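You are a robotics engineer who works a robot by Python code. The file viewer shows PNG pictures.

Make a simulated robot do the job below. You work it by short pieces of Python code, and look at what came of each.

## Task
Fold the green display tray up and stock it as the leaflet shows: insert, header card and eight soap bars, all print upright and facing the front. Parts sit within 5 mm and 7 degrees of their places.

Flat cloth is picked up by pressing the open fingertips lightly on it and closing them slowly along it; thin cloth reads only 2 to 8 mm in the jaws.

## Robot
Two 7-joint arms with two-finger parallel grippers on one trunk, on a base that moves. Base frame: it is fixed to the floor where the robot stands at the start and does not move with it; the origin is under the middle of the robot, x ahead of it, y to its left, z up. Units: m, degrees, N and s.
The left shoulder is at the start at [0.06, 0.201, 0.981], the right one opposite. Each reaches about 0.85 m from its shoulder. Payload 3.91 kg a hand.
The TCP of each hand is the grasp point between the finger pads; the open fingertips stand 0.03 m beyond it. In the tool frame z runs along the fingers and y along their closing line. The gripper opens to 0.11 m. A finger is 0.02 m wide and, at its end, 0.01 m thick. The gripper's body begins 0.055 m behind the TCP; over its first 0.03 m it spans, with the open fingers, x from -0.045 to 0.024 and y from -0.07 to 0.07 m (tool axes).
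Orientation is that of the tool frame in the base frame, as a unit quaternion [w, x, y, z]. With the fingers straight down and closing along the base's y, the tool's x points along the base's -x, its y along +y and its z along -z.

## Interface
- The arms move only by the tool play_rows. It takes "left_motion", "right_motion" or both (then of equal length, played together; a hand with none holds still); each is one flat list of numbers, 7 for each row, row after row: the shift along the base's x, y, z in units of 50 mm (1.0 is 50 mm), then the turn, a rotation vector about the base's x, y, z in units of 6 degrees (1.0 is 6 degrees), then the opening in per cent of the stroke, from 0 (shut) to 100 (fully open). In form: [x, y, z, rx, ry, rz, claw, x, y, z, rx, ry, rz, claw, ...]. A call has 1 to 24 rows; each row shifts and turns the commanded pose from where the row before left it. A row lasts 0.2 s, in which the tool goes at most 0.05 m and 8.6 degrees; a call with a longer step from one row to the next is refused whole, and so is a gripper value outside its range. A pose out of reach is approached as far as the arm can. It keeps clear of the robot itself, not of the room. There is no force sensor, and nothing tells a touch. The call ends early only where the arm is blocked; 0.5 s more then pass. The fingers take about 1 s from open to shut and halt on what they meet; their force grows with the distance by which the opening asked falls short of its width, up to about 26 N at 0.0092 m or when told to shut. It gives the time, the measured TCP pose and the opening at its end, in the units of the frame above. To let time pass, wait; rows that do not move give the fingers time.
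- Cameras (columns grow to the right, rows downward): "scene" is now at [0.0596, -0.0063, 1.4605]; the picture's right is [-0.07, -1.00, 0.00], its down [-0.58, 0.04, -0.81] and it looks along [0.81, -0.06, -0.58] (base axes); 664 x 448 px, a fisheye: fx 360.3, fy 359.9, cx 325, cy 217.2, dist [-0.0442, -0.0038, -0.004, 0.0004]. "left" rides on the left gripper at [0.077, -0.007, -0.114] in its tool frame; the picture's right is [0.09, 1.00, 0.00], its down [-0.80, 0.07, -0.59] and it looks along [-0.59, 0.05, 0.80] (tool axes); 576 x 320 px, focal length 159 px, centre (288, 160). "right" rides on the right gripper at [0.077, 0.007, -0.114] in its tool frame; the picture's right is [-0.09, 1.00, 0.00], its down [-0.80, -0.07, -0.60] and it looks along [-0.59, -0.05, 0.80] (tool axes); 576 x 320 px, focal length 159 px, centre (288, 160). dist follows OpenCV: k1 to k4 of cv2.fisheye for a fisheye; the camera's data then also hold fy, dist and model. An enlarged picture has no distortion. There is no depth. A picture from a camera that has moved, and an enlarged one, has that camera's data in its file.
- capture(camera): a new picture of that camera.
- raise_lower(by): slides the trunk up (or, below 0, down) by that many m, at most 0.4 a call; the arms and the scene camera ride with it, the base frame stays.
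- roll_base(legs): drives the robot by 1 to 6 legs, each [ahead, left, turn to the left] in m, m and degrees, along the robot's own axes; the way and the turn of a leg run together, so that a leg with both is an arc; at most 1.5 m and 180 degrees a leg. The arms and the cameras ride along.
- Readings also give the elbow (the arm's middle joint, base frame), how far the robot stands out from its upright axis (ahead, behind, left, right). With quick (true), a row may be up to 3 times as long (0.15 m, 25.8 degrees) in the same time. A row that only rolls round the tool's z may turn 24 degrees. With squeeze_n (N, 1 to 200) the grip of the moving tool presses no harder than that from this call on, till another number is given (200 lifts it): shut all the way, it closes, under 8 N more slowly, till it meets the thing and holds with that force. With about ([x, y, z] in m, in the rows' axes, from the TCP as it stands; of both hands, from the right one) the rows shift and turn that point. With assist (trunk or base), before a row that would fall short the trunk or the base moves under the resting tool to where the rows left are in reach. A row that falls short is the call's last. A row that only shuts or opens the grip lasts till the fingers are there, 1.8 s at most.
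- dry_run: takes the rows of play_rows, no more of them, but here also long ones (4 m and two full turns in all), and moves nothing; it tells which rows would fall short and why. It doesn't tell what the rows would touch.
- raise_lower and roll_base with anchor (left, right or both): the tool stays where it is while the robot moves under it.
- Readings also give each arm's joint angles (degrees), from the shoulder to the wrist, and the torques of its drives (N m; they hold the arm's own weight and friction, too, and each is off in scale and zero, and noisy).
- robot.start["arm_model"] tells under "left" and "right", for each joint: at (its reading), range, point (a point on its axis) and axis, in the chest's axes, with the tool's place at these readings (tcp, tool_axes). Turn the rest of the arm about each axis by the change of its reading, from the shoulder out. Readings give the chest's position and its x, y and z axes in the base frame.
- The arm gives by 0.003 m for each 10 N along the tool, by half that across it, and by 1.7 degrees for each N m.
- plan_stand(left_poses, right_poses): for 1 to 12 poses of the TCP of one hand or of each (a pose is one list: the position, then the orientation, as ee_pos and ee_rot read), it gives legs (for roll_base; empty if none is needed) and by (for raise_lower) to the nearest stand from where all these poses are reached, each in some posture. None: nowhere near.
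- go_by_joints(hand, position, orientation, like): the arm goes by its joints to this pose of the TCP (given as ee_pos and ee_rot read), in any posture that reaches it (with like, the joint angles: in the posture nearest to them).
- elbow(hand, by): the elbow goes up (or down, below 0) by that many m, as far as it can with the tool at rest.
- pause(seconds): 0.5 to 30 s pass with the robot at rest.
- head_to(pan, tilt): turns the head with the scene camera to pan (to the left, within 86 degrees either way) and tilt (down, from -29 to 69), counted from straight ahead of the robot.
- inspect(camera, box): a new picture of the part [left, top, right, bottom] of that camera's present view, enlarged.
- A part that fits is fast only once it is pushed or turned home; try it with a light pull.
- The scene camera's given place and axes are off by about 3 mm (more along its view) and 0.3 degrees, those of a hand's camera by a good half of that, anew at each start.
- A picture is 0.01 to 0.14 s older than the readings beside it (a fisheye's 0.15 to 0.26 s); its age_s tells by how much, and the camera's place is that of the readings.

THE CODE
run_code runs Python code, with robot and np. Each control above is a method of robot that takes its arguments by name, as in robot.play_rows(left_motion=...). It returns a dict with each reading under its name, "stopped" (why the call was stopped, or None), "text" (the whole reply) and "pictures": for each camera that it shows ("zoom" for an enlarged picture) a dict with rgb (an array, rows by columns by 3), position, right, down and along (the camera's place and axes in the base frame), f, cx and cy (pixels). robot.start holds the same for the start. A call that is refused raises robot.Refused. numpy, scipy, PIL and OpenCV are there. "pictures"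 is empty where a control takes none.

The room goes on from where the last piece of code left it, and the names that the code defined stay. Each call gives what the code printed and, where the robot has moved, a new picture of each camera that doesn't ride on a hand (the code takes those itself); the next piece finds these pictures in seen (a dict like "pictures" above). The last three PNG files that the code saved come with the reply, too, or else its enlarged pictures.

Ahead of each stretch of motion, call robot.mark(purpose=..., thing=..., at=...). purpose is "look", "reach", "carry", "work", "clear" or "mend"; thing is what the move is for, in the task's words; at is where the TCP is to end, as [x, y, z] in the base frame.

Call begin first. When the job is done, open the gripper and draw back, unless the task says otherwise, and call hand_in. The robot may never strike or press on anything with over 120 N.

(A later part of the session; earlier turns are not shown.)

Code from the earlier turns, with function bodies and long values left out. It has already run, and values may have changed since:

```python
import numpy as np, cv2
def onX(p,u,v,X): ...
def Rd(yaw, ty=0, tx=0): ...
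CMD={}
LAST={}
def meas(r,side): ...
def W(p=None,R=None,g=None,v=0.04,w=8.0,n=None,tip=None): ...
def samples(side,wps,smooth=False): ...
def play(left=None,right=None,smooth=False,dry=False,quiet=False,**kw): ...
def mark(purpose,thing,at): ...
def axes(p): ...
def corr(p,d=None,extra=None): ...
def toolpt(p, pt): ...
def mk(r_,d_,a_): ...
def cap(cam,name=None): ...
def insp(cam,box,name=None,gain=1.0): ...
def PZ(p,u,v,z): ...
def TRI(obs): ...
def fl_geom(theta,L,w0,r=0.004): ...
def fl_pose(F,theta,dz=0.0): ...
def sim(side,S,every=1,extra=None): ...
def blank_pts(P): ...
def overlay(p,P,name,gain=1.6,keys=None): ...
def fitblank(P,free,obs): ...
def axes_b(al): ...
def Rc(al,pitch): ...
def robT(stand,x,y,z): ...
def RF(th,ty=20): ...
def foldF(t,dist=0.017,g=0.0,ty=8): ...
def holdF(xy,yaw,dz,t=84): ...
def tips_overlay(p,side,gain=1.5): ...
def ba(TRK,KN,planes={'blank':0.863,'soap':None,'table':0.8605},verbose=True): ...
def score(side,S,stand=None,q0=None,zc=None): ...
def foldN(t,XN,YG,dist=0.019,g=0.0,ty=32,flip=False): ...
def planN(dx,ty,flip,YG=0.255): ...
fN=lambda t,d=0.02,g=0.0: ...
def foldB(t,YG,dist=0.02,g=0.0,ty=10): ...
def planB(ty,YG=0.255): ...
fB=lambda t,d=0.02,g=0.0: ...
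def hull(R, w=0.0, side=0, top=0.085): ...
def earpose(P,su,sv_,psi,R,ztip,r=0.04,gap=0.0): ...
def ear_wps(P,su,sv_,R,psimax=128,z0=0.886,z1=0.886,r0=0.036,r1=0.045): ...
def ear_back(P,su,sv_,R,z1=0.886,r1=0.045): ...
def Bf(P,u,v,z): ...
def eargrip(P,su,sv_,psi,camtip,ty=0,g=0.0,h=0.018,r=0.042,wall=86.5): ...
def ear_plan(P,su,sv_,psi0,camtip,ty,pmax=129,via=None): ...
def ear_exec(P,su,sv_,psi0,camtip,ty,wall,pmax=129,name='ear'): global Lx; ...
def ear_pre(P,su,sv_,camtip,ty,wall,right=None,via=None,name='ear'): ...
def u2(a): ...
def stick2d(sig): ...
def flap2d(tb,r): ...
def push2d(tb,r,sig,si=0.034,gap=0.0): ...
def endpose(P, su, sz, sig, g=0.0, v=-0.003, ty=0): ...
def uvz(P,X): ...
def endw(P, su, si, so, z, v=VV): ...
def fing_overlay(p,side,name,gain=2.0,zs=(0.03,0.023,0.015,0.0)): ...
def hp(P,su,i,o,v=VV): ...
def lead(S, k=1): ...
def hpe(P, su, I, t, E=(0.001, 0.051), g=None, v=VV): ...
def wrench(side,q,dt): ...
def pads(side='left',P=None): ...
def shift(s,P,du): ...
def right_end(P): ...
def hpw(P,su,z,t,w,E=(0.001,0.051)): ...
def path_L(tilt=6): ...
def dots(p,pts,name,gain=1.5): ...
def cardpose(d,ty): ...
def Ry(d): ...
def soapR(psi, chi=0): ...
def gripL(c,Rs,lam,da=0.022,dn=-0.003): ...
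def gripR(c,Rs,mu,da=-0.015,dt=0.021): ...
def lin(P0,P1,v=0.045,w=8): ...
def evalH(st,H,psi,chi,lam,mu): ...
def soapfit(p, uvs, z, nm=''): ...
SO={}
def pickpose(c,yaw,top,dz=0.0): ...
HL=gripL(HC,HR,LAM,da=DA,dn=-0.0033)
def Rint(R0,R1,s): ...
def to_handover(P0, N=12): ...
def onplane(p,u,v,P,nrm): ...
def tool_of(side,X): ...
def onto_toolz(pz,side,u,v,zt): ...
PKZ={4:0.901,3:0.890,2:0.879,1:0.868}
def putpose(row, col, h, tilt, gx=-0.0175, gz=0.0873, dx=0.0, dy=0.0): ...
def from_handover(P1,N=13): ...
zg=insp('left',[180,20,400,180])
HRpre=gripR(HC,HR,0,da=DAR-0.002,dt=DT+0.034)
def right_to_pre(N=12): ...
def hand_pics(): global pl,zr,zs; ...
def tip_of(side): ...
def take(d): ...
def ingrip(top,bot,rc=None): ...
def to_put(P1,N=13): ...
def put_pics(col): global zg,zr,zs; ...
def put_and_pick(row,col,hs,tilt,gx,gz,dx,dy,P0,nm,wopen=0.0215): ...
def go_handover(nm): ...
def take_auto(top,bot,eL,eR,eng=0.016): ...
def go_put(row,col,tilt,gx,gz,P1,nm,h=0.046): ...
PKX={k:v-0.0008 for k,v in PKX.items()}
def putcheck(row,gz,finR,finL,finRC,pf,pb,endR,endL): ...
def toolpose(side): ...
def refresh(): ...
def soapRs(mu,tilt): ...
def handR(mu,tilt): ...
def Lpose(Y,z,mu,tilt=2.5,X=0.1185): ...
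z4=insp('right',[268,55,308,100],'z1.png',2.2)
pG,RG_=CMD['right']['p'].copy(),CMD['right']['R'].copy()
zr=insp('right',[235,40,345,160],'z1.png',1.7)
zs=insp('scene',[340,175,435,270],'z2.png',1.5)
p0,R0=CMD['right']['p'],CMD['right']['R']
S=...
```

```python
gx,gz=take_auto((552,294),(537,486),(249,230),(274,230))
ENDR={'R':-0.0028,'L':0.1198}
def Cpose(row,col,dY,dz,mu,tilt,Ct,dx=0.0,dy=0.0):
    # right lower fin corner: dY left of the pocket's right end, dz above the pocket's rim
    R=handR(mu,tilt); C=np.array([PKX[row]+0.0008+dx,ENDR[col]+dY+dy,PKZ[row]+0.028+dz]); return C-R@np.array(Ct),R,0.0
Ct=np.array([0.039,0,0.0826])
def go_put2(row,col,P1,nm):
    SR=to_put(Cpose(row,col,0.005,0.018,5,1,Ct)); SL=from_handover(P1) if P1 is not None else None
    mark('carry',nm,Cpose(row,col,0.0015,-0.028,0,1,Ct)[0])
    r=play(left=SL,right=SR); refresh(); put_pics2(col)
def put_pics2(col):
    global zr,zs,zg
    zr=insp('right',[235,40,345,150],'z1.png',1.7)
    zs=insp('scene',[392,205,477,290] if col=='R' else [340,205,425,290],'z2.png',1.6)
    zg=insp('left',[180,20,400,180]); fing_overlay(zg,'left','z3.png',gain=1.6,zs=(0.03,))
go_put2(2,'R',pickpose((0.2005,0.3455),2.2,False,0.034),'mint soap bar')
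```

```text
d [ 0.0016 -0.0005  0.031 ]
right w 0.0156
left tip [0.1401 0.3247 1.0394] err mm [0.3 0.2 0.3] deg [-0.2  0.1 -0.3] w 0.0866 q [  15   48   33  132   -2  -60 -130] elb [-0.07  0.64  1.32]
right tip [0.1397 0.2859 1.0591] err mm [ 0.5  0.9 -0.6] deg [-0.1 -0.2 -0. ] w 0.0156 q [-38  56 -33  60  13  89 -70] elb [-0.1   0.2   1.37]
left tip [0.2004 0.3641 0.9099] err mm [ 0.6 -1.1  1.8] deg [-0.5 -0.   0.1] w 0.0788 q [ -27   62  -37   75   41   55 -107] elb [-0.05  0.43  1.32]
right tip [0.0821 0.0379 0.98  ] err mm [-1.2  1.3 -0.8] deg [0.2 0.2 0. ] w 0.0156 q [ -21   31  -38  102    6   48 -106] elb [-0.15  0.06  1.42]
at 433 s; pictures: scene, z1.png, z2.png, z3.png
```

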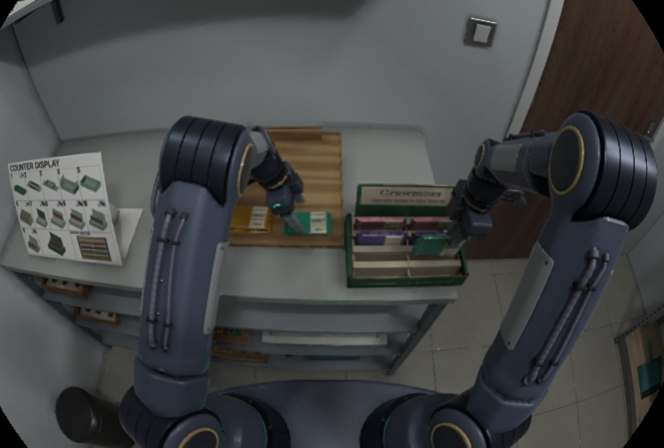

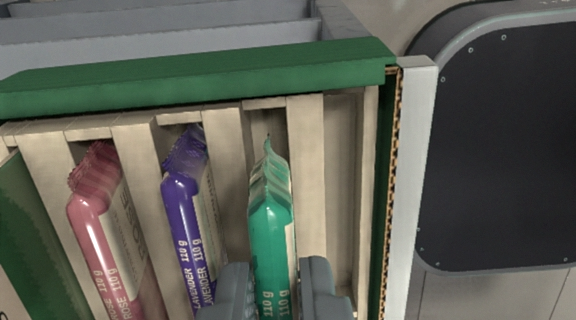

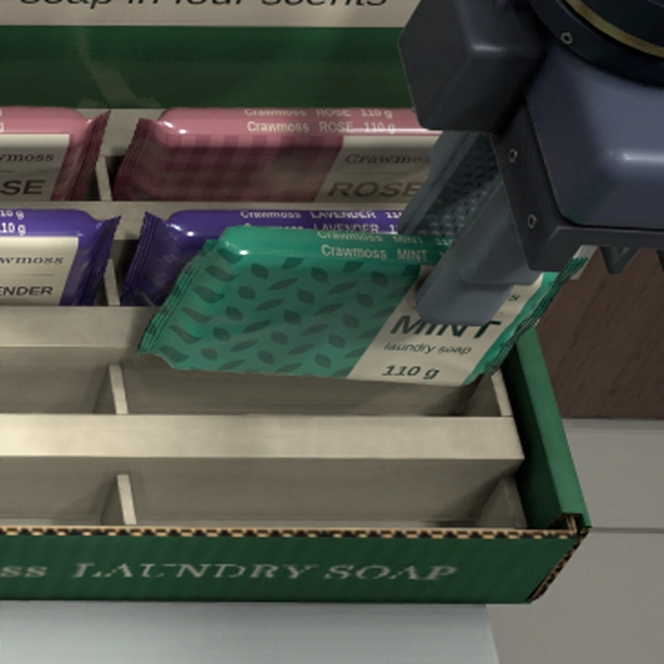

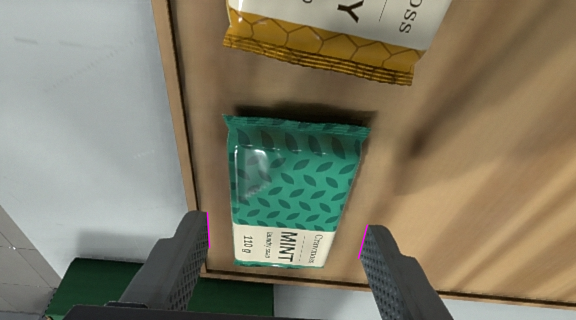

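```python
def check2(row,col,finR,finRC,pf,pb,endR,finL=None,endL=None):
    refresh(); ztop=PKZ[row]+0.028; p,R=meas(LAST,'right')
    X,e=TRI([(zs,*finR),(zr,*finRC)]); B0=p+R@[0.04,0.0007,0.0826]
    eR=PZ(zs,*endR,ztop+0.001); F=PZ(zr,*pf,ztop); B=PZ(zr,*pb,ztop); fr=p+R@onto_toolz(zr,'right',*finRC,0.0826)
    gR,gR2=X[1]-eR[1],fr[1]-(F[1]+B[1])/2
    dx=(F[0]+B[0])/2-B0[0]; dy=0.005-(gR+2*gR2)/3
    print('C',np.round(X,4),round(e[0],4),'above rim %.4f'%(X[2]-ztop),'gap %.4f %.4f'%(gR,gR2),'pocket X %.4f %.4f'%(F[0],B[0]),'dx %.4f dy %.4f'%(dx,dy))
    if finL: XL=onX(corr(zs),*finL,B0[0]); print('L',np.round(XL,4),'end',np.round(PZ(zs,*endL,ztop+0.001),4),'len %.4f'%np.linalg.norm((XL-X)[1:]))
    return dx,dy
dx,dy=check2(2,'R',(493,374),(269,132),(286,106),(244,110),(501,415),(137,353),(128,413))
c2,y2=soapfit(zg,[(371,128),(224,115),(323,268),(235,265)],0.876,'mint2')
```

```text
C [0.083  0.0021 0.9204] 0.0002 above rim 0.0134 gap 0.0046 0.0041 pocket X 0.0755 0.0930 dx 0.0017 dy 0.0007
L [0.0826 0.1169 0.9313] end [0.0747 0.1163 0.908 ] len 0.1153
mint2 c [0.2001 0.3464 0.876 ] yaw 1.7 len 0.1160 wid 0.0680
at 433 s; pictures: none, as the robot has not moved
```

```python
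def insert2(row,col,dx,dy,P0,tilt=1):
    K=[(0.005,0.009,5),(0.0045,0.000,5),(0.0010,-0.0005,5),(0.0008,-0.003,2.5),(0.0013,-0.009,0),(0.0015,-0.020,0),(0.0015,-0.027,0)]
    SR=[Cpose(row,col,a,b,m,tilt,Ct,dx,dy) for a,b,m in K]
    SL=None if P0 is None else samples('left',[W(p=P0[0],R=P0[1],g=0.0755,n=len(K))])
    r=play(left=SL,right=SR); refresh(); put_pics2(col)
P0=pickpose((0.2008,0.3455),1.7,False,0.0005)
insert2(2,'R',dx*0.8,dy,P0)
```

```text
left tip [0.1996 0.3658 0.8737] err mm [-0.5  0.5 -0.9] deg [-0.4  0.1  0.2] w 0.0754 q [ -24   66  -35   74   41   52 -109] elb [-0.04  0.43  1.3 ]
right tip [0.0858 0.038  0.934 ] err mm [ 1.1 -0.5  1.4] deg [0.2 0.1 0. ] w 0.0156 q [ -21   38  -38  104    4   40 -103] elb [-0.12  0.08  1.41]
at 435 s; pictures: scene, z1.png, z2.png, z3.png
```

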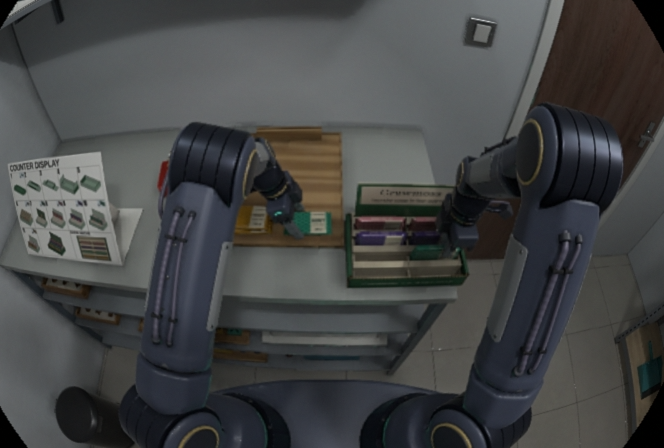

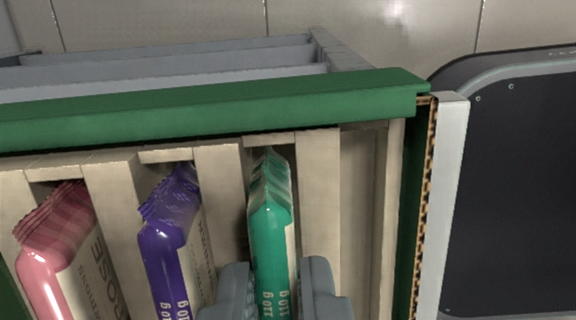

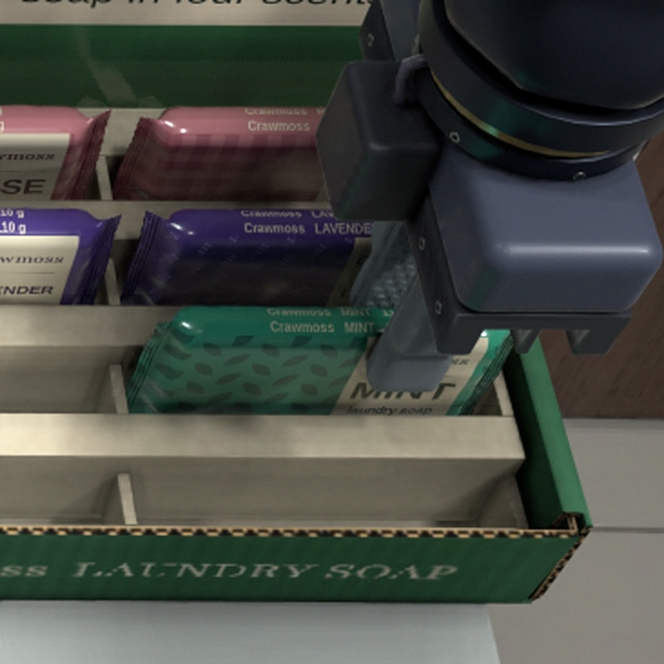

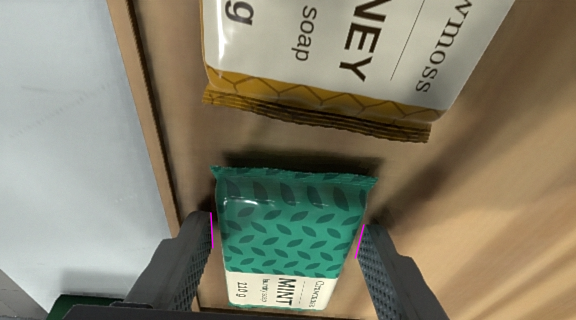

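```python
def release_grip(nm,left=True):
    mark('clear',nm,CMD['right']['p']+[0,0,0.07])
    r=play(left=[W(g=0.0,n=1)] if left else None,right=[W(g=0.021,n=1)],squeeze_n=20,quiet=True); print(r['left_grip_width'],r['right_grip_width'])
    if left: assert 0.064<r['left_grip_width']<0.072
release_grip('mint soap bar'); go_handover('mint soap bar')
```

```text
0.0686 0.0215
left tip [0.141  0.3253 1.0391] err mm [ 1.1  0.7 -0.1] deg [-0.2 -0.1 -0.2] w 0.0686 q [  21   52   40  132   -1  -60 -137] elb [-0.07  0.67  1.29]
right tip [0.1477 0.2867 1.0894] err mm [ 0.9  0.9 -0.3] deg [-0.1 -0.2  0.1] w 0.0365 q [-38  57 -34  53  14  95 -70] elb [-0.09  0.2   1.37]
left tip in right tool [-0.0379 -0.0032  0.0812]
at 439 s; pictures: scene, z1.png, z2.png
```

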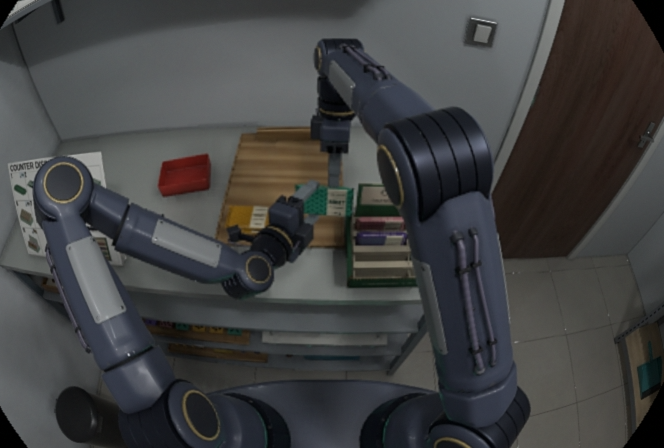

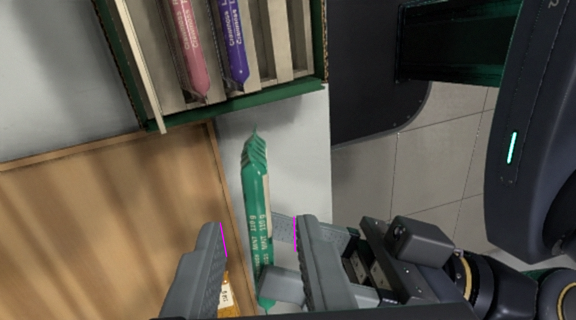

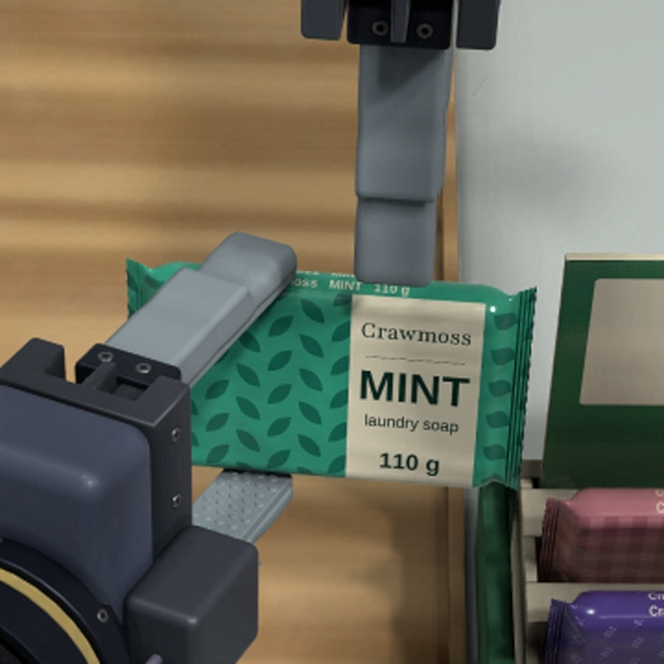

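```python
gx,gz=take_auto((536,286),(521,490),(248,230),(273,230))
c,yaw=SO['honey']
go_put2(2,'L',pickpose(c,yaw,True,0.028),'mint soap bar')
```

```text
d [-0.0019 -0.0011  0.0342]
right w 0.0154
left tip [0.1403 0.3238 1.0395] err mm [ 0.4 -0.7  0.3] deg [-0.4  0.  -0.3] w 0.0865 q [  21   52   40  132    0  -60 -137] elb [-0.08  0.66  1.29]
right tip [0.1392 0.287  1.0547] err mm [ 0.1 -1.4 -1.7] deg [-0.1 -0.   0.2] w 0.0153 q [-38  57 -34  60  14  89 -71] elb [-0.09  0.21  1.36]
left tip [0.2031 0.5077 0.9155] err mm [ 0.8 -1.9 -2.1] deg [-0.3 -0.  -0.2] w 0.0784 q [   0   54  -14   70   13   60 -110] elb [-0.05  0.58  1.32]
right tip [0.0845 0.1591 0.9815] err mm [1.1 0.1 0.7] deg [-0.   0.   0.4] w 0.0153 q [-37  37 -38 103   9  47 -92] elb [-0.15  0.12  1.42]
at 445 s; pictures: scene, z1.png, z2.png, z3.png
```

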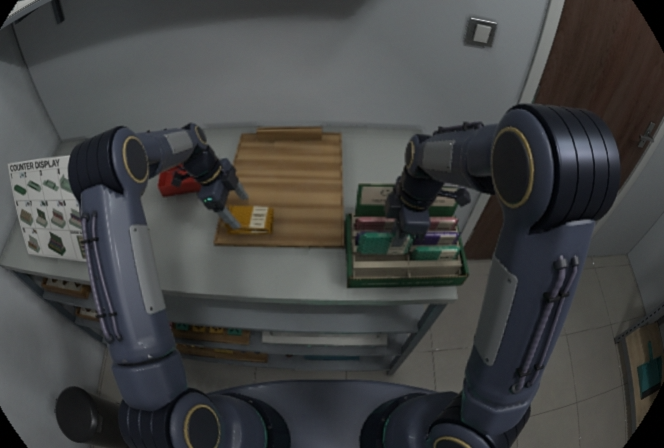

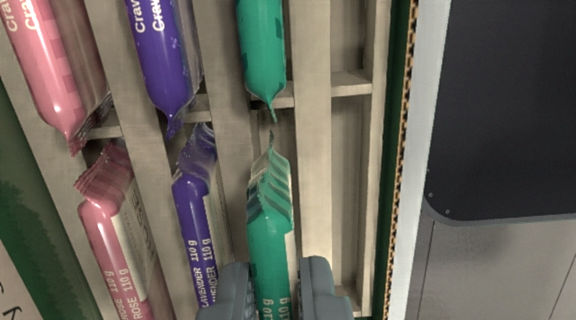

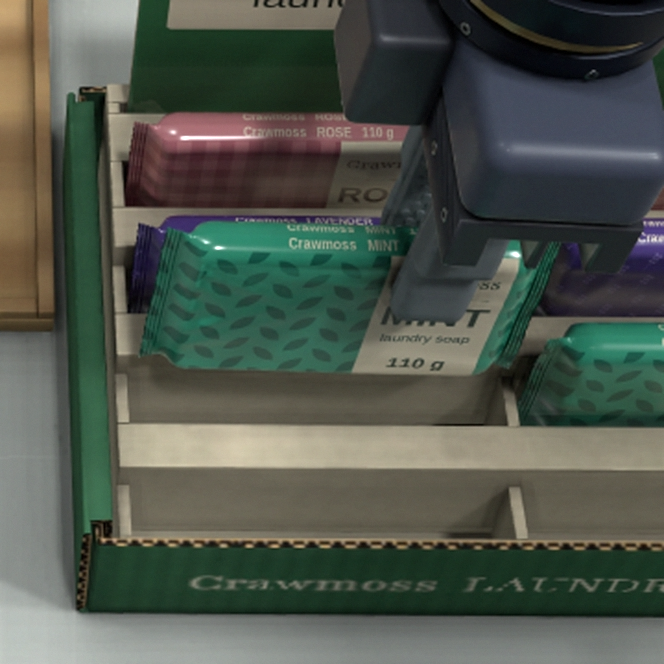

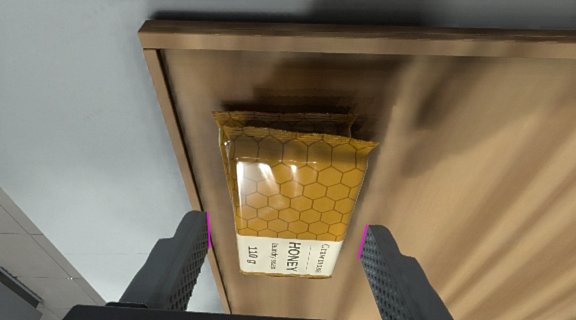

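```python
dx,dy=check2(2,'L',(510,369),(271,128),(294,106),(250,111),(510,425),(139,355),(129,422))
c2,y2=soapfit(zg,[(380,143),(222,126),(333,277),(240,274)],0.892,'honey'); print([np.round(PZ(zg,*uv,0.876),4) for uv in [(356,114),(213,111)]])
print('body sides',[np.round(PZ(zg,*uv,0.893)[:2],4) for uv in [(228,170),(364,170),(237,240),(346,240)]])
```

```text
C [0.0843 0.1218 0.9269] 0.0004 above rim 0.0199 gap 0.0027 0.0025 pocket X 0.0754 0.0937 dx -0.0011 dy 0.0025
L [0.0857 0.2367 0.9297] end [0.0745 0.2388 0.908 ] len 0.1149
honey c [0.2053 0.4918 0.892 ] yaw -2.7 len 0.1129 wid 0.0701
[array([0.2333, 0.5492, 0.876 ]), array([0.1658, 0.549 , 0.876 ])]
body sides [array([0.1722, 0.529 ]), array([0.2392, 0.531 ]), array([0.1705, 0.4757]), array([0.2394, 0.4785])]
at 445 s; pictures: none, as the robot has not moved
```

```python
def insert3(row,col,Cm,gap,dx,m0,P0,tilt=1,wl=0.078):
    # Cm: measured corner (Y,z); gap: its distance from the pocket's right end; m0: hand tilt at which the bar is level
    p,R=CMD['right']['p'],CMD['right']['R']; Xb=(p+R@Ct)[0]; C0=np.array([Xb,Cm[0],Cm[1]]); Cl=R.T@(C0-p); rim=PKZ[row]+0.028; Ye=Cm[0]-gap
    def pose(a,b,m):
        Rh=handR(m0+m,tilt); return (np.array([Xb+dx,Ye+a,rim+b])-Rh@Cl,Rh,0.0)
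    SR=[pose(*k) for k in [(0.005,0.007,5),(0.0045,-0.004,5),(0.0010,-0.005,5),(0.0008,-0.0075,2.5),(0.0013,-0.0135,0)]]
    pe,Re,_=pose(0.0015,-0.0135,0); zt=PKZ[row]+0.0537+0.001*m0/3; dz=zt-(pe+0.03*Re[:,2])[2]; print('last drop',round(dz,4))
    SR+=[(pe+[0,0,dz*0.65],Re,0.0),(pe+[0,0,dz],Re,0.0)]
    SL=None if P0 is None else samples('left',[W(p=P0[0]+[0,0,0.02],R=P0[1],g=wl,n=2),W(p=P0[0],n=len(SR)-2)])
    r=play(left=SL,right=SR); refresh(); put_pics2(col)
P0=pickpose((0.2045,0.4905),-2.7,True,0.001)
insert3(2,'L',(0.1218,0.9269),0.0026,-0.0009,3,P0)
```

```text
last drop -0.0124
left tip [0.2043 0.509  0.8909] err mm [-1.1 -1.2  0.3] deg [-0.5  0.  -0.2] w 0.0784 q [   2   56  -13   70   14   57 -111] elb [-0.04  0.58  1.3 ]
right tip [0.0828 0.1608 0.9327] err mm [ 0.3  0.9 -1.1] deg [ 0.2  0.  -0.1] w 0.0153 q [-35  43 -36 105  10  39 -92] elb [-0.12  0.14  1.41]
at 447 s; pictures: scene, z1.png, z2.png, z3.png
```

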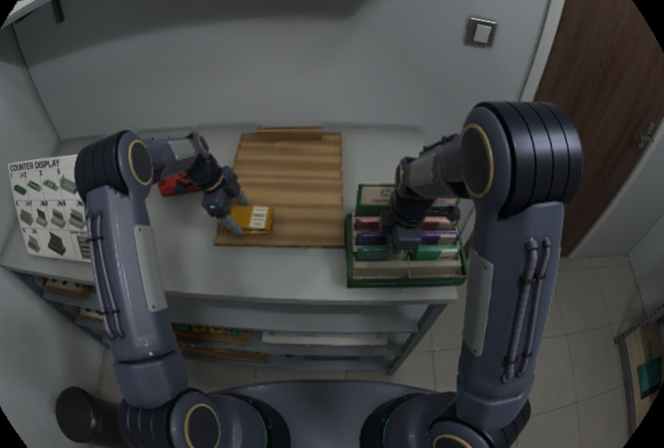

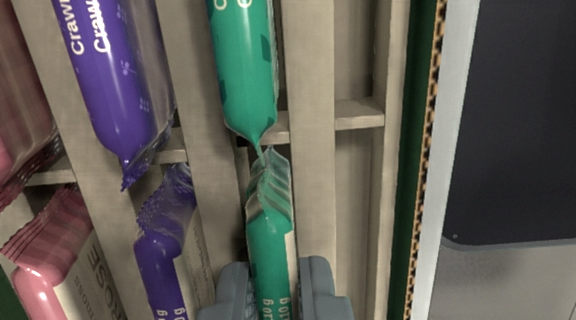

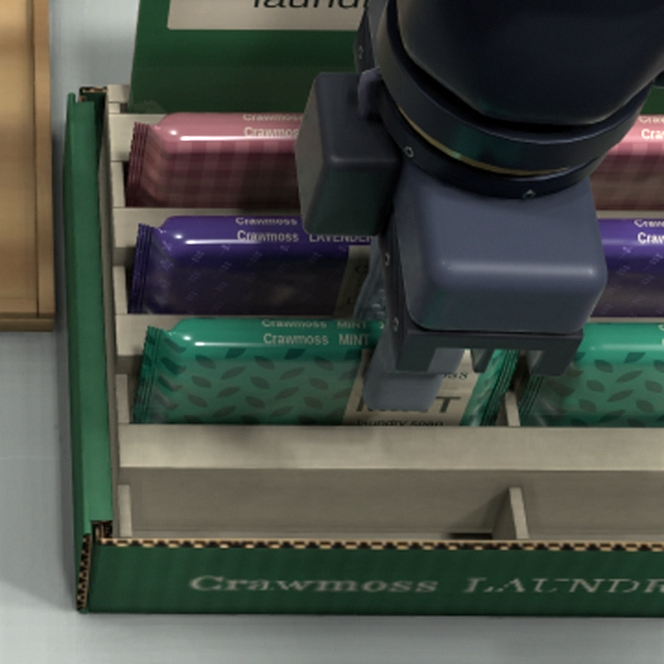

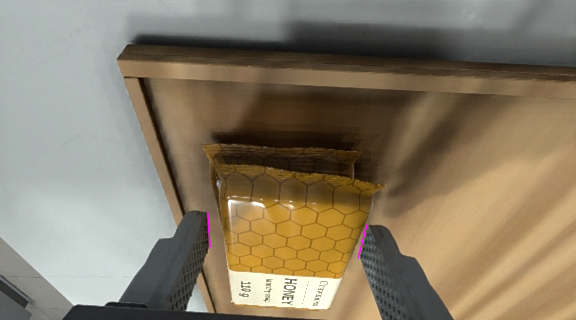

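```python
release_grip('mint soap bar'); go_handover('honey soap bar')
```

```text
0.0685 0.0215
left tip [0.1403 0.3234 1.0397] err mm [ 0.5 -1.1  0.6] deg [-0.3  0.2 -0.3] w 0.0685 q [  23   53   43  132    0  -60 -140] elb [-0.07  0.67  1.28]
right tip [0.1458 0.2851 1.0897] err mm [-0.9 -0.8 -0. ] deg [-0.2 -0.  -0. ] w 0.0362 q [-38  56 -35  54  14  95 -71] elb [-0.09  0.2   1.37]
left tip in right tool [-0.0378 -0.0043  0.0805]
at 452 s; pictures: scene, z1.png, z2.png
```

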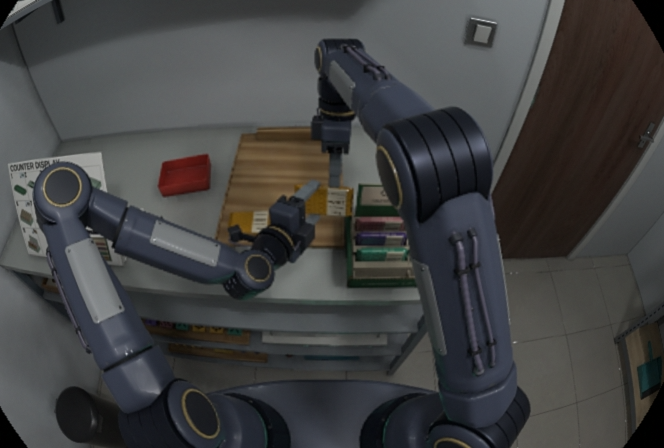

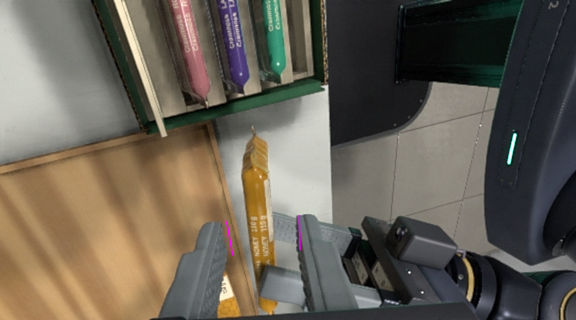

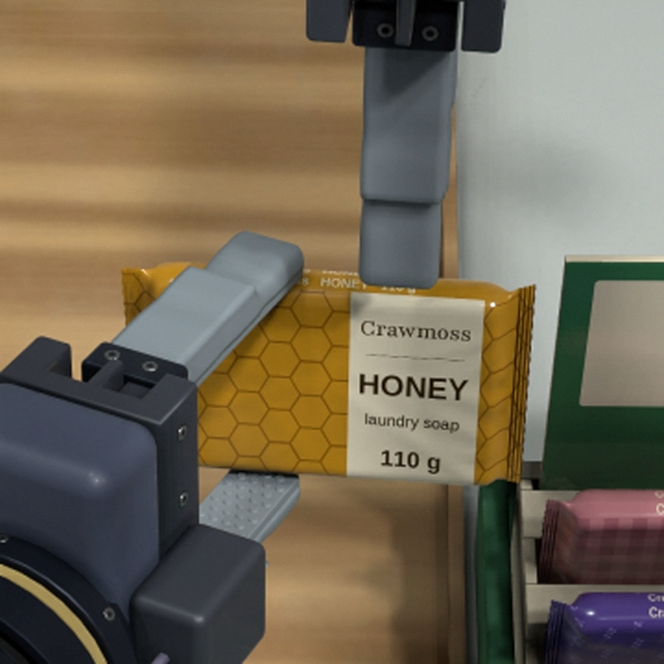

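```python
gx,gz=take_auto((535,284),(521,484),(249,230),(274,230))
go_put2(1,'R',pickpose((0.2003,0.490),1.0,False,0.034),'honey soap bar')
```

```text
d [-0.0042 -0.0005  0.034 ]
right w 0.0154
left tip [0.1405 0.3231 1.0402] err mm [ 0.7 -1.3  1.1] deg [-0.3  0.1 -0.4] w 0.0865 q [  23   53   43  132    1  -60 -140] elb [-0.07  0.67  1.28]
right tip [0.14   0.2903 1.0563] err mm [ 1.3 -0.6 -0.6] deg [0.2 0.2 0.1] w 0.0154 q [-40  58 -36  59  16  90 -72] elb [-0.09  0.21  1.36]
left tip [0.2002 0.5076 0.9055] err mm [ 0.2 -2.3 -2.6] deg [-0.2 -0.2 -0.1] w 0.0788 q [  -2   54  -19   73   19   56 -110] elb [-0.04  0.56  1.32]
right tip [0.0497 0.0352 0.969 ] err mm [ 0.8 -1.2 -0.8] deg [-0.2  0.   0.3] w 0.0154 q [ -25   29  -44  110    7   44 -109] elb [-0.17  0.07  1.43]
at 458 s; pictures: scene, z1.png, z2.png, z3.png
```

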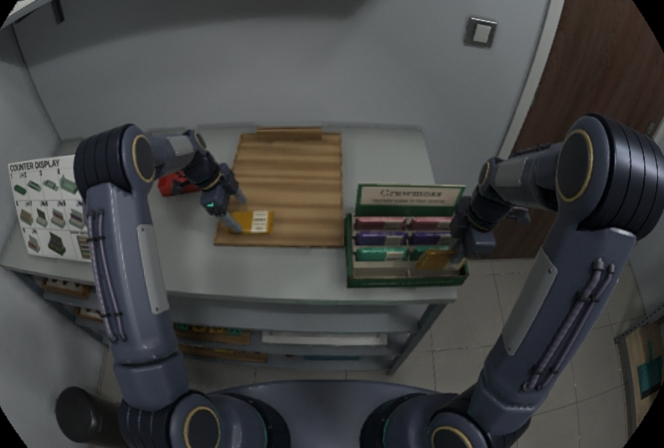

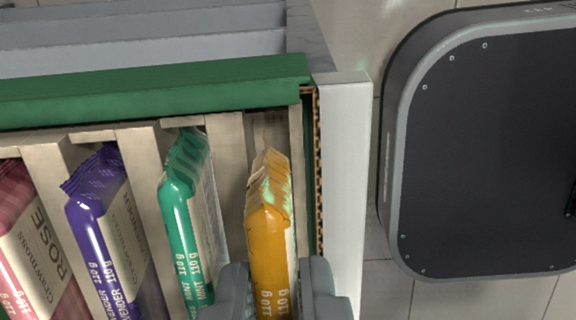

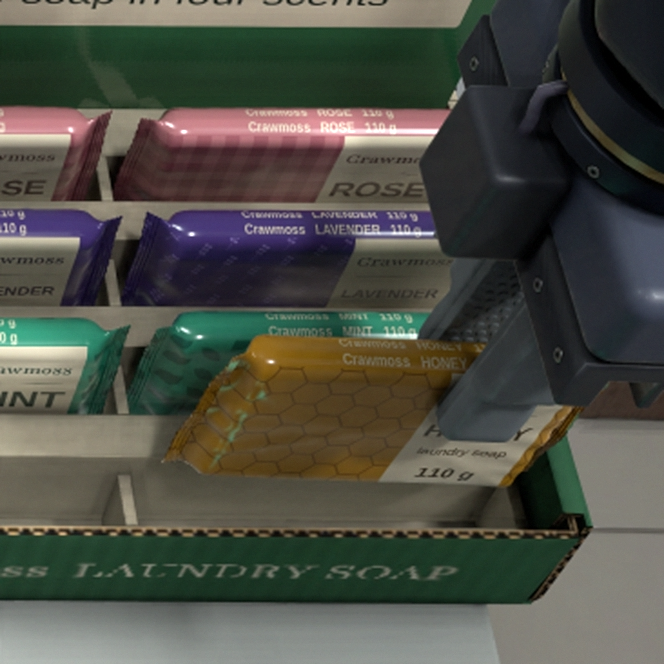

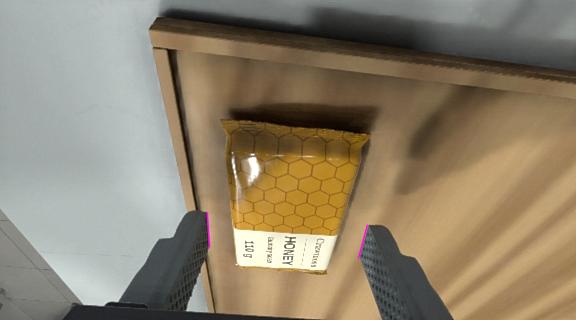

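```python
za=insp('right',[268,68,308,108],'z1.png',2.4)
zb=insp('scene',[440,250,475,285],'z2.png',2.2)
```

```text
at 458 s; pictures: z1.png, z2.png
```

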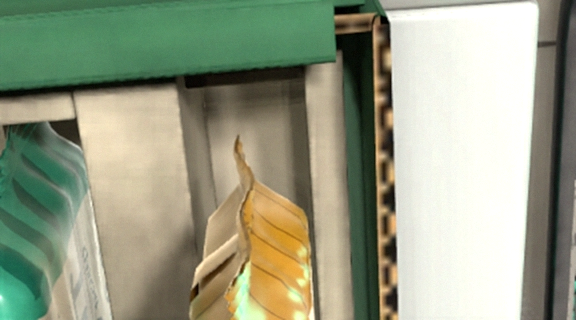

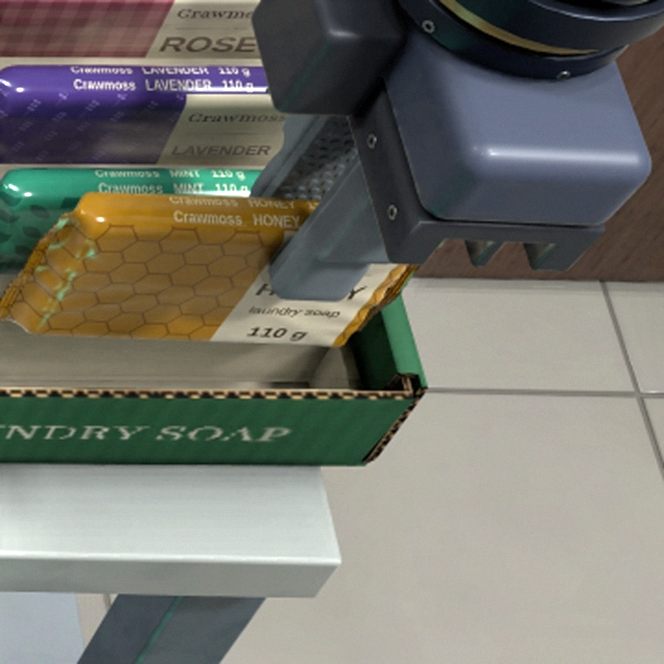

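```python
refresh(); p,R=meas(LAST,'right'); ztop=PKZ[1]+0.028
F=PZ(za,303,79,ztop); B=PZ(za,186,88,ztop); fr=p+R@onto_toolz(za,'right',238,135,0.0826); B0=p+R@[0.04,0.0007,0.0826]
print(np.round(F,4),np.round(B,4),'fin',np.round(fr,4),'B0',np.round(B0,4),TRI([(za,238,135),(zb,357,330)]))
e=[onX(corr(zs),*uv,B0[0]-0.005) for uv in [(200,474),(505,486)]]; print(np.round(e,4),np.degrees(np.arctan2(e[0][2]-e[1][2],e[0][1]-e[1][1])))
print('finL',np.round(onX(corr(zs),162,461,B0[0]),4),'div',np.round(PZ(zs,130,475,ztop+0.001),4))
c2,y2=soapfit(zg,[(371,134),(221,120),(327,273),(236,267)],0.876,'honey2')
```

```text
[ 0.0425 -0.0029  0.896 ] [ 0.0604 -0.003   0.896 ] fin [ 0.0519 -0.0012  0.9151] B0 [ 0.05   -0.0019  0.915 ] (array([ 0.0518, -0.0014,  0.9156]), array([0.0001, 0.0001]))
[[0.045  0.1013 0.9228]
 [0.045  0.0063 0.9176]] 3.134304309698188
finL [0.05   0.112  0.9217] div [0.0589 0.1159 0.897 ]
honey2 c [0.2017 0.4939 0.876 ] yaw 1.9 len 0.1130 wid 0.0683
at 458 s; pictures: none, as the robot has not moved
```

```python
P0=pickpose((0.2015,0.492),1.9,False,0.002)
insert3(1,'R',(-0.0013,0.9153),0.0017,0.0012,1.9,P0,tilt=1,wl=0.0755)
```

```text
last drop -0.0125
left tip [0.2016 0.5121 0.8765] err mm [0.7 0.2 0.4] deg [-0.2 -0.1 -0.1] w 0.0755 q [   0   57  -18   72   19   53 -111] elb [-0.04  0.57  1.3 ]
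right tip [0.05   0.0405 0.9225] err mm [-0.2  1.3  0.2] deg [ 0.1 -0.1  0.3] w 0.0154 q [ -22   36  -41  112    9   35 -109] elb [-0.13  0.08  1.41]
at 460 s; pictures: scene, z1.png, z2.png, z3.png
```

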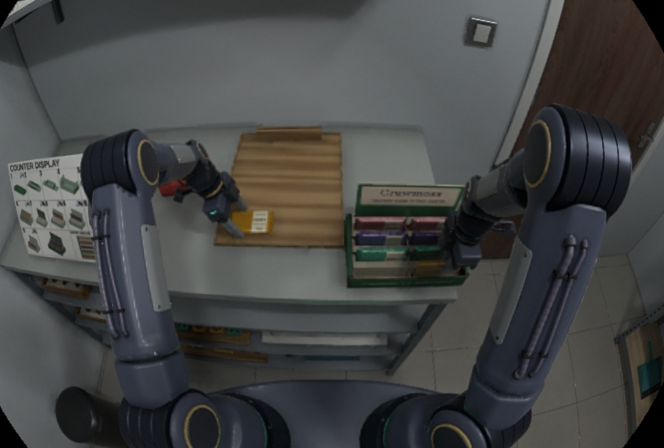

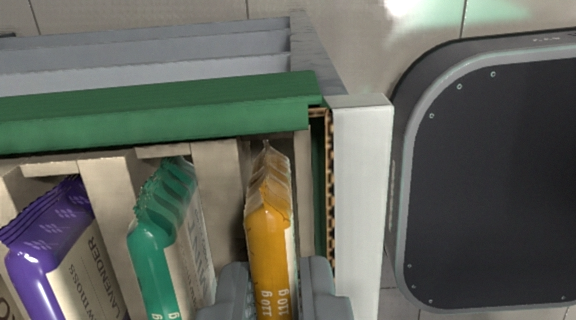

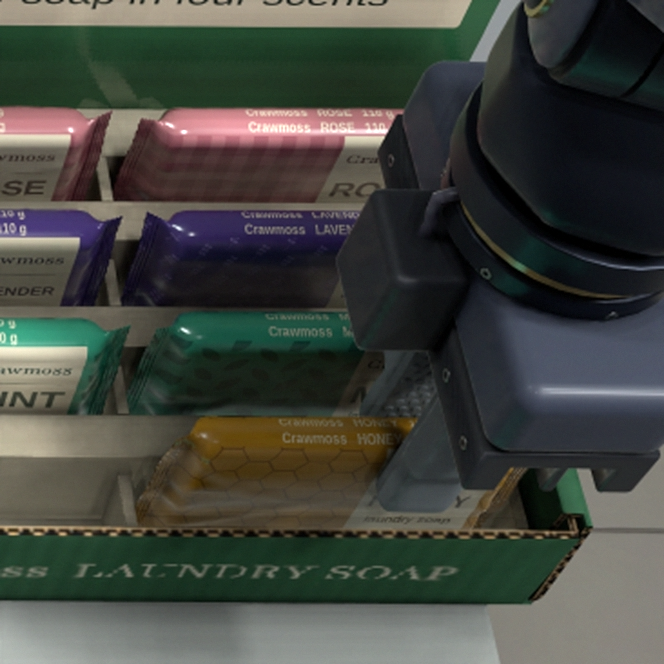

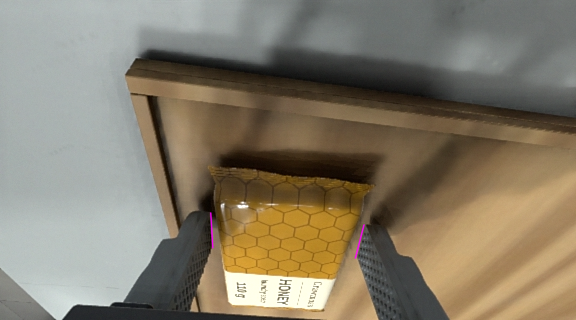

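```python
release_grip('honey soap bar'); go_handover('honey soap bar')
```

```text
0.0687 0.0214
left tip [0.141  0.3249 1.0389] err mm [ 1.2  0.4 -0.2] deg [-0.1  0.1 -0.3] w 0.0686 q [  24   54   44  132    1  -60 -142] elb [-0.07  0.68  1.28]
right tip [0.1484 0.2861 1.0892] err mm [ 1.7  0.3 -0.5] deg [-0.1 -0.   0.1] w 0.0364 q [-39  58 -38  53  17  96 -72] elb [-0.1   0.21  1.36]
left tip in right tool [-0.0381 -0.0027  0.0813]
at 464 s; pictures: scene, z1.png, z2.png
```

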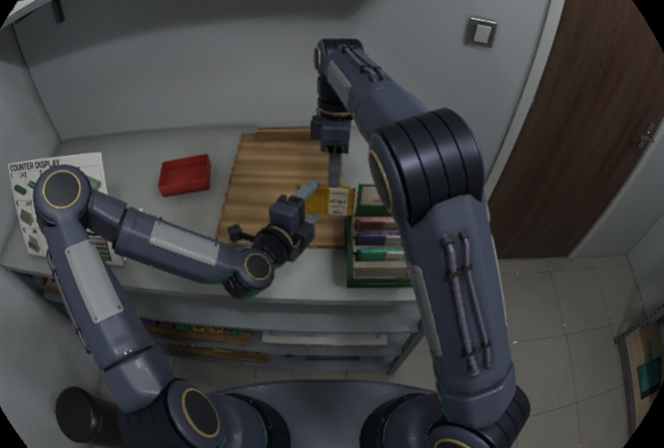

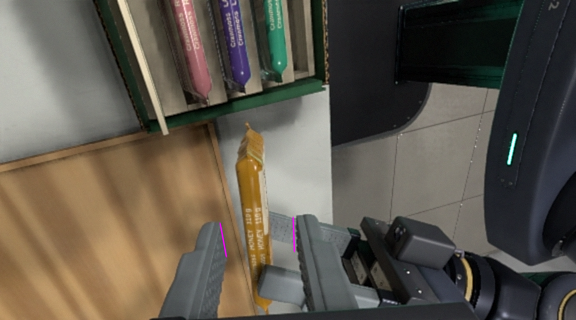

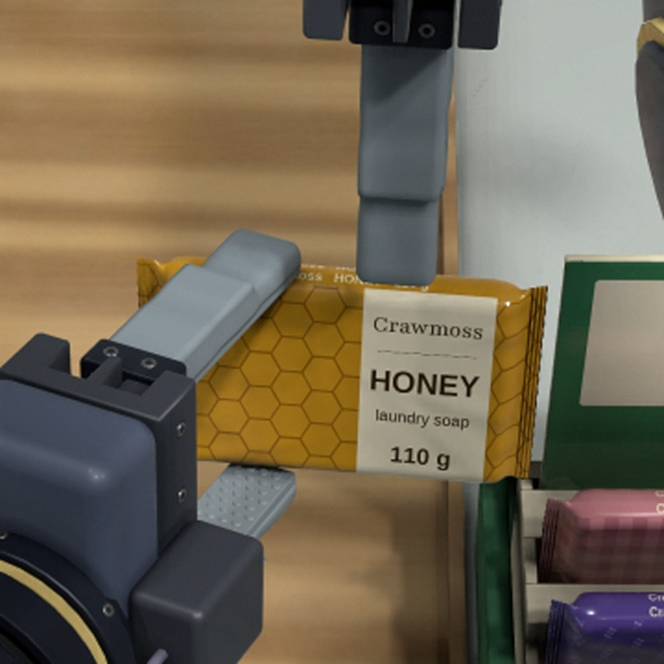

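```python
gx,gz=take_auto((548,286),(531,479),(245,230),(270,230))
SR=to_put(Cpose(1,'L',0.005,0.020,5,1,Ct))
pL=CMD['left']['p']; bk=-0.032*CMD['left']['R'][:,2]
SL=samples('left',[W(p=pL+bk,n=2),W(p=pL+bk+[0.02,0.14,0.02],R=Rint(HL[1],Rd(-90,20),0.35),g=0.086,n=8)],smooth=True)
print(score('left',SL))
mark('carry','honey soap bar',Cpose(1,'L',0.0015,-0.028,0,1,Ct)[0])
r=play(left=SL,right=SR); refresh()
zr=insp('right',[235,40,345,150],'z1.png',1.9); zs=insp('scene',[340,215,425,300],'z2.png',1.8); za=insp('right',[268,68,308,108],'z3.png',2.2)
```

```text
d [ 0.     -0.0028  0.0337]
right w 0.0157
left tip [0.141  0.3246 1.0386] err mm [ 1.2  0.2 -0.5] deg [-0.3  0.2 -0.3] w 0.0867 q [  24   54   44  132    1  -60 -142] elb [-0.07  0.68  1.28]
right tip [0.1416 0.2842 1.0544] err mm [ 0.9 -2.1 -2. ] deg [-0.2  0.1  0.1] w 0.0154 q [-40  58 -37  59  16  90 -73] elb [-0.09  0.21  1.36]
{'err': np.float64(0.0), 'margin': array([ 79,  65,  95,  14, 152,  54,  31]), 'step': 7, 'qend': array([  50,   21,   49,  125,   12,   -1, -132]), 'elbmin': array([-0.24,  0.68,  1.28]), 'elbmax': array([-0.08,  0.71,  1.39])}
left tip [0.1269 0.4787 1.054 ] err mm [ 0.7 -0.  -1.7] deg [-0.2  0.2 -0.4] w 0.0867 q [  50   21   50  125   10   -1 -130] elb [-0.24  0.7   1.39]
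right tip [0.05   0.1594 0.9709] err mm [ 1.1  0.5 -0.9] deg [-0.3  0.1  0.4] w 0.0154 q [-42  35 -42 111  11  42 -93] elb [-0.17  0.13  1.43]
at 470 s; pictures: scene, z1.png, z2.png, z3.png
```

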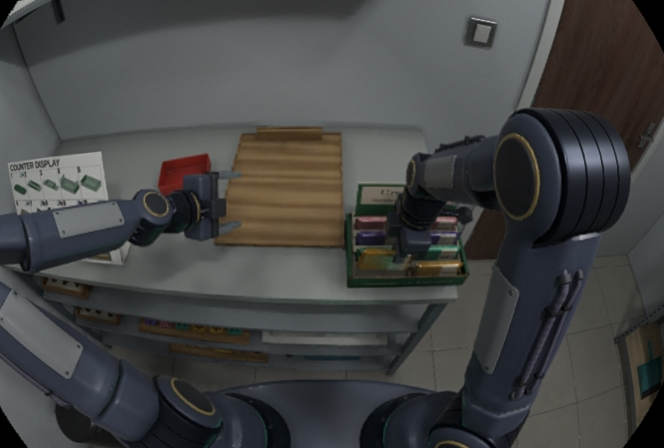

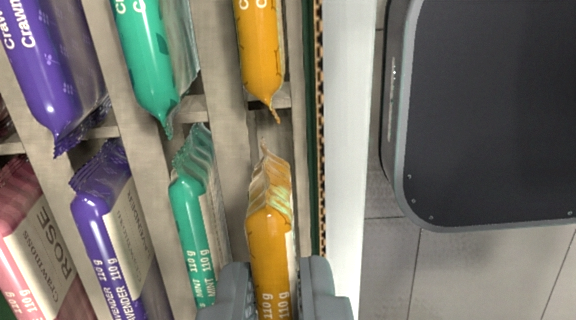

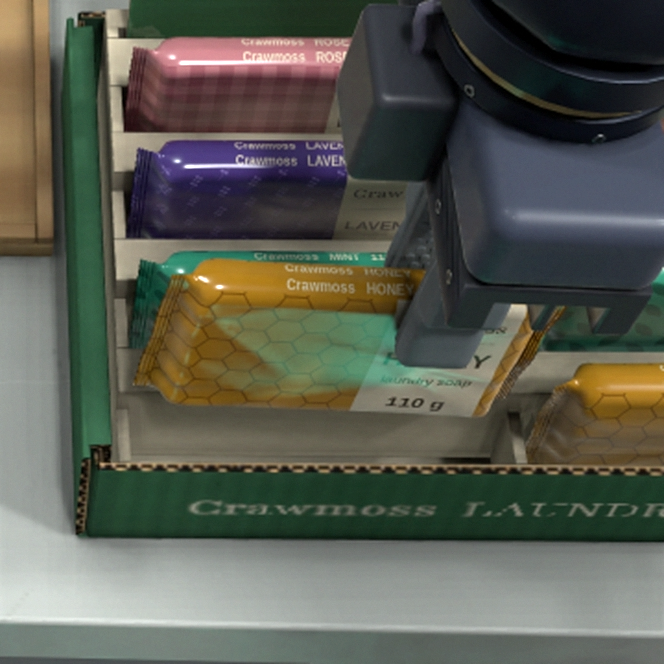

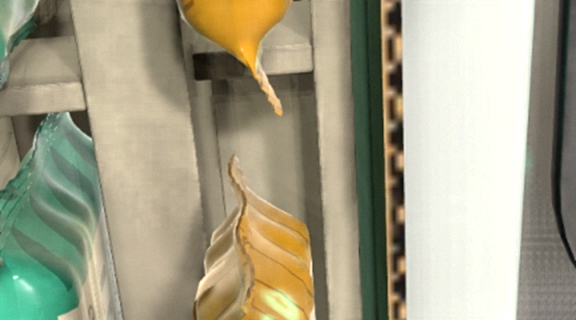

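```python
refresh(); p,R=meas(LAST,'right'); ztop=PKZ[1]+0.028
F=PZ(za,313,72,ztop); B=PZ(za,195,82,ztop); fr=p+R@onto_toolz(za,'right',235,154,0.0826); B0=p+R@[0.04,0.0007,0.0826]
X,e_=TRI([(za,235,154),(zs,497,401)])
print(np.round(F,4),np.round(B,4),'fin',np.round(fr,4),'B0',np.round(B0,4),np.round(X,4),e_)
e=[onX(corr(zs),*uv,B0[0]-0.005) for uv in [(175,403),(478,416)]]; print(np.round(e,4),np.degrees(np.arctan2(e[0][2]-e[1][2],e[0][1]-e[1][1])))
print('finL',np.round(onX(corr(zs),132,386,B0[0]),4),'div',np.round(PZ(zs,507,412,ztop+0.001),4),'end L',np.round(PZ(zs,128,410,ztop+0.001),4))
```

```text
[0.0419 0.1212 0.896 ] [0.0601 0.1212 0.896 ] fin [0.0536 0.1258 0.9171] B0 [0.0511 0.1226 0.9168] [0.0537 0.1268 0.9133] [0.0002 0.0002]
[[0.0461 0.2267 0.9228]
 [0.0461 0.1341 0.9171]] 3.5165975162328764
finL [0.0511 0.2396 0.924 ] div [0.0589 0.1198 0.897 ] end L [0.058  0.2387 0.897 ]
at 470 s; pictures: none, as the robot has not moved
```

```python
insert3(1,'L',(0.126,0.916),0.0055,0.0,1.5,None,tilt=1)
```

```text
last drop -0.014
right tip [0.0502 0.1588 0.9213] err mm [ 1.3  0.5 -0.9] deg [-0.1 -0.1  0.4] w 0.0154 q [-40  43 -40 112  14  34 -94] elb [-0.14  0.16  1.41]
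at 471 s; pictures: scene, z1.png, z2.png, z3.png
```

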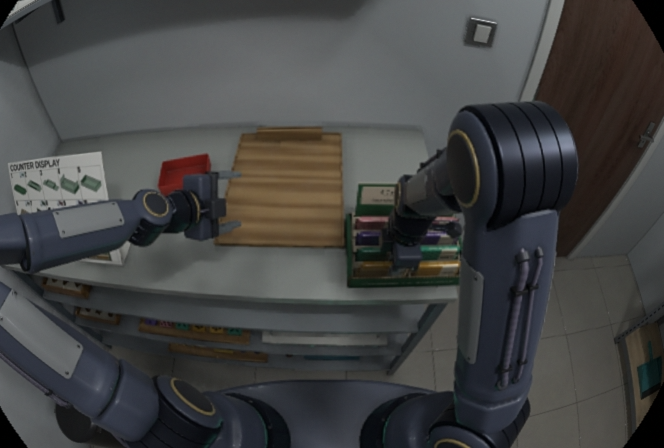

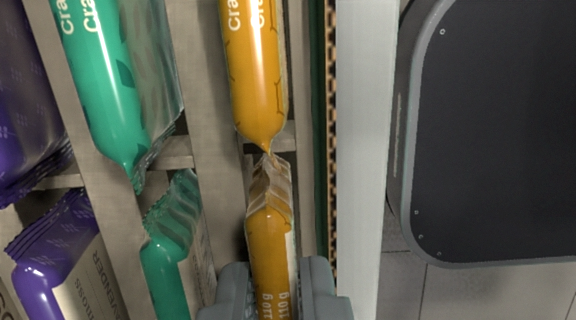

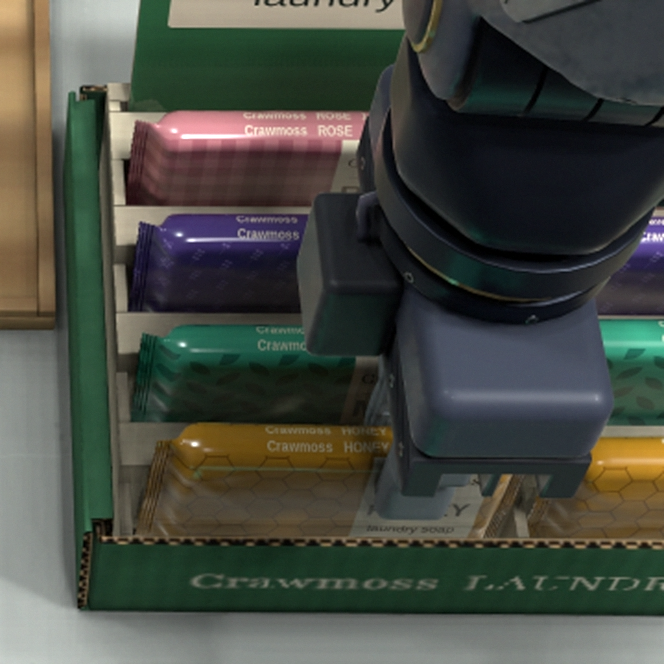

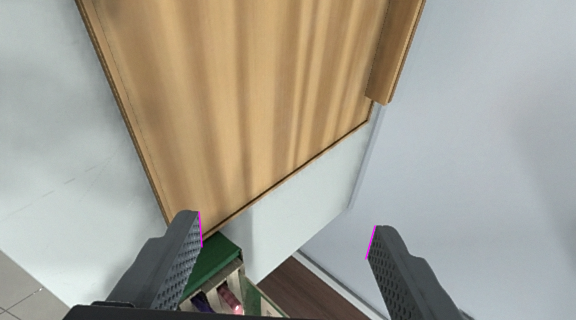

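```python
mark('clear','honey soap bar',(0.03,-0.06,1.12))
r=play(right=[W(g=0.021,n=1)],squeeze_n=200,quiet=True)
p0=CMD['right']['p']
r=play(right=[W(p=p0+[0,0,0.035],n=2),W(p=(0.06,0.13,1.085),R=Rd(90),g=0.05,n=4)],smooth=True,quiet=True); refresh()
ztop1=insp('right',[180,0,330,150],'z1.png',1.7)
r=play(right=[W(p=(0.05,-0.08,1.12),g=0.08,n=6)]); refresh()
ztop2=insp('right',[150,60,350,190],'z3.png',1.7)
zf=insp('scene',[340,175,475,300],'z2.png',1.7)
```

```text
right tip [ 0.0487 -0.0803  1.0904] err mm [-1.3 -0.5  0.4] deg [ 0.4 -0.1  0.4] w 0.0805 q [ -28   19  -58   93   -1   67 -116] elb [-0.21  0.04  1.45]
at 476 s; pictures: scene, z1.png, z3.png, z2.png
```

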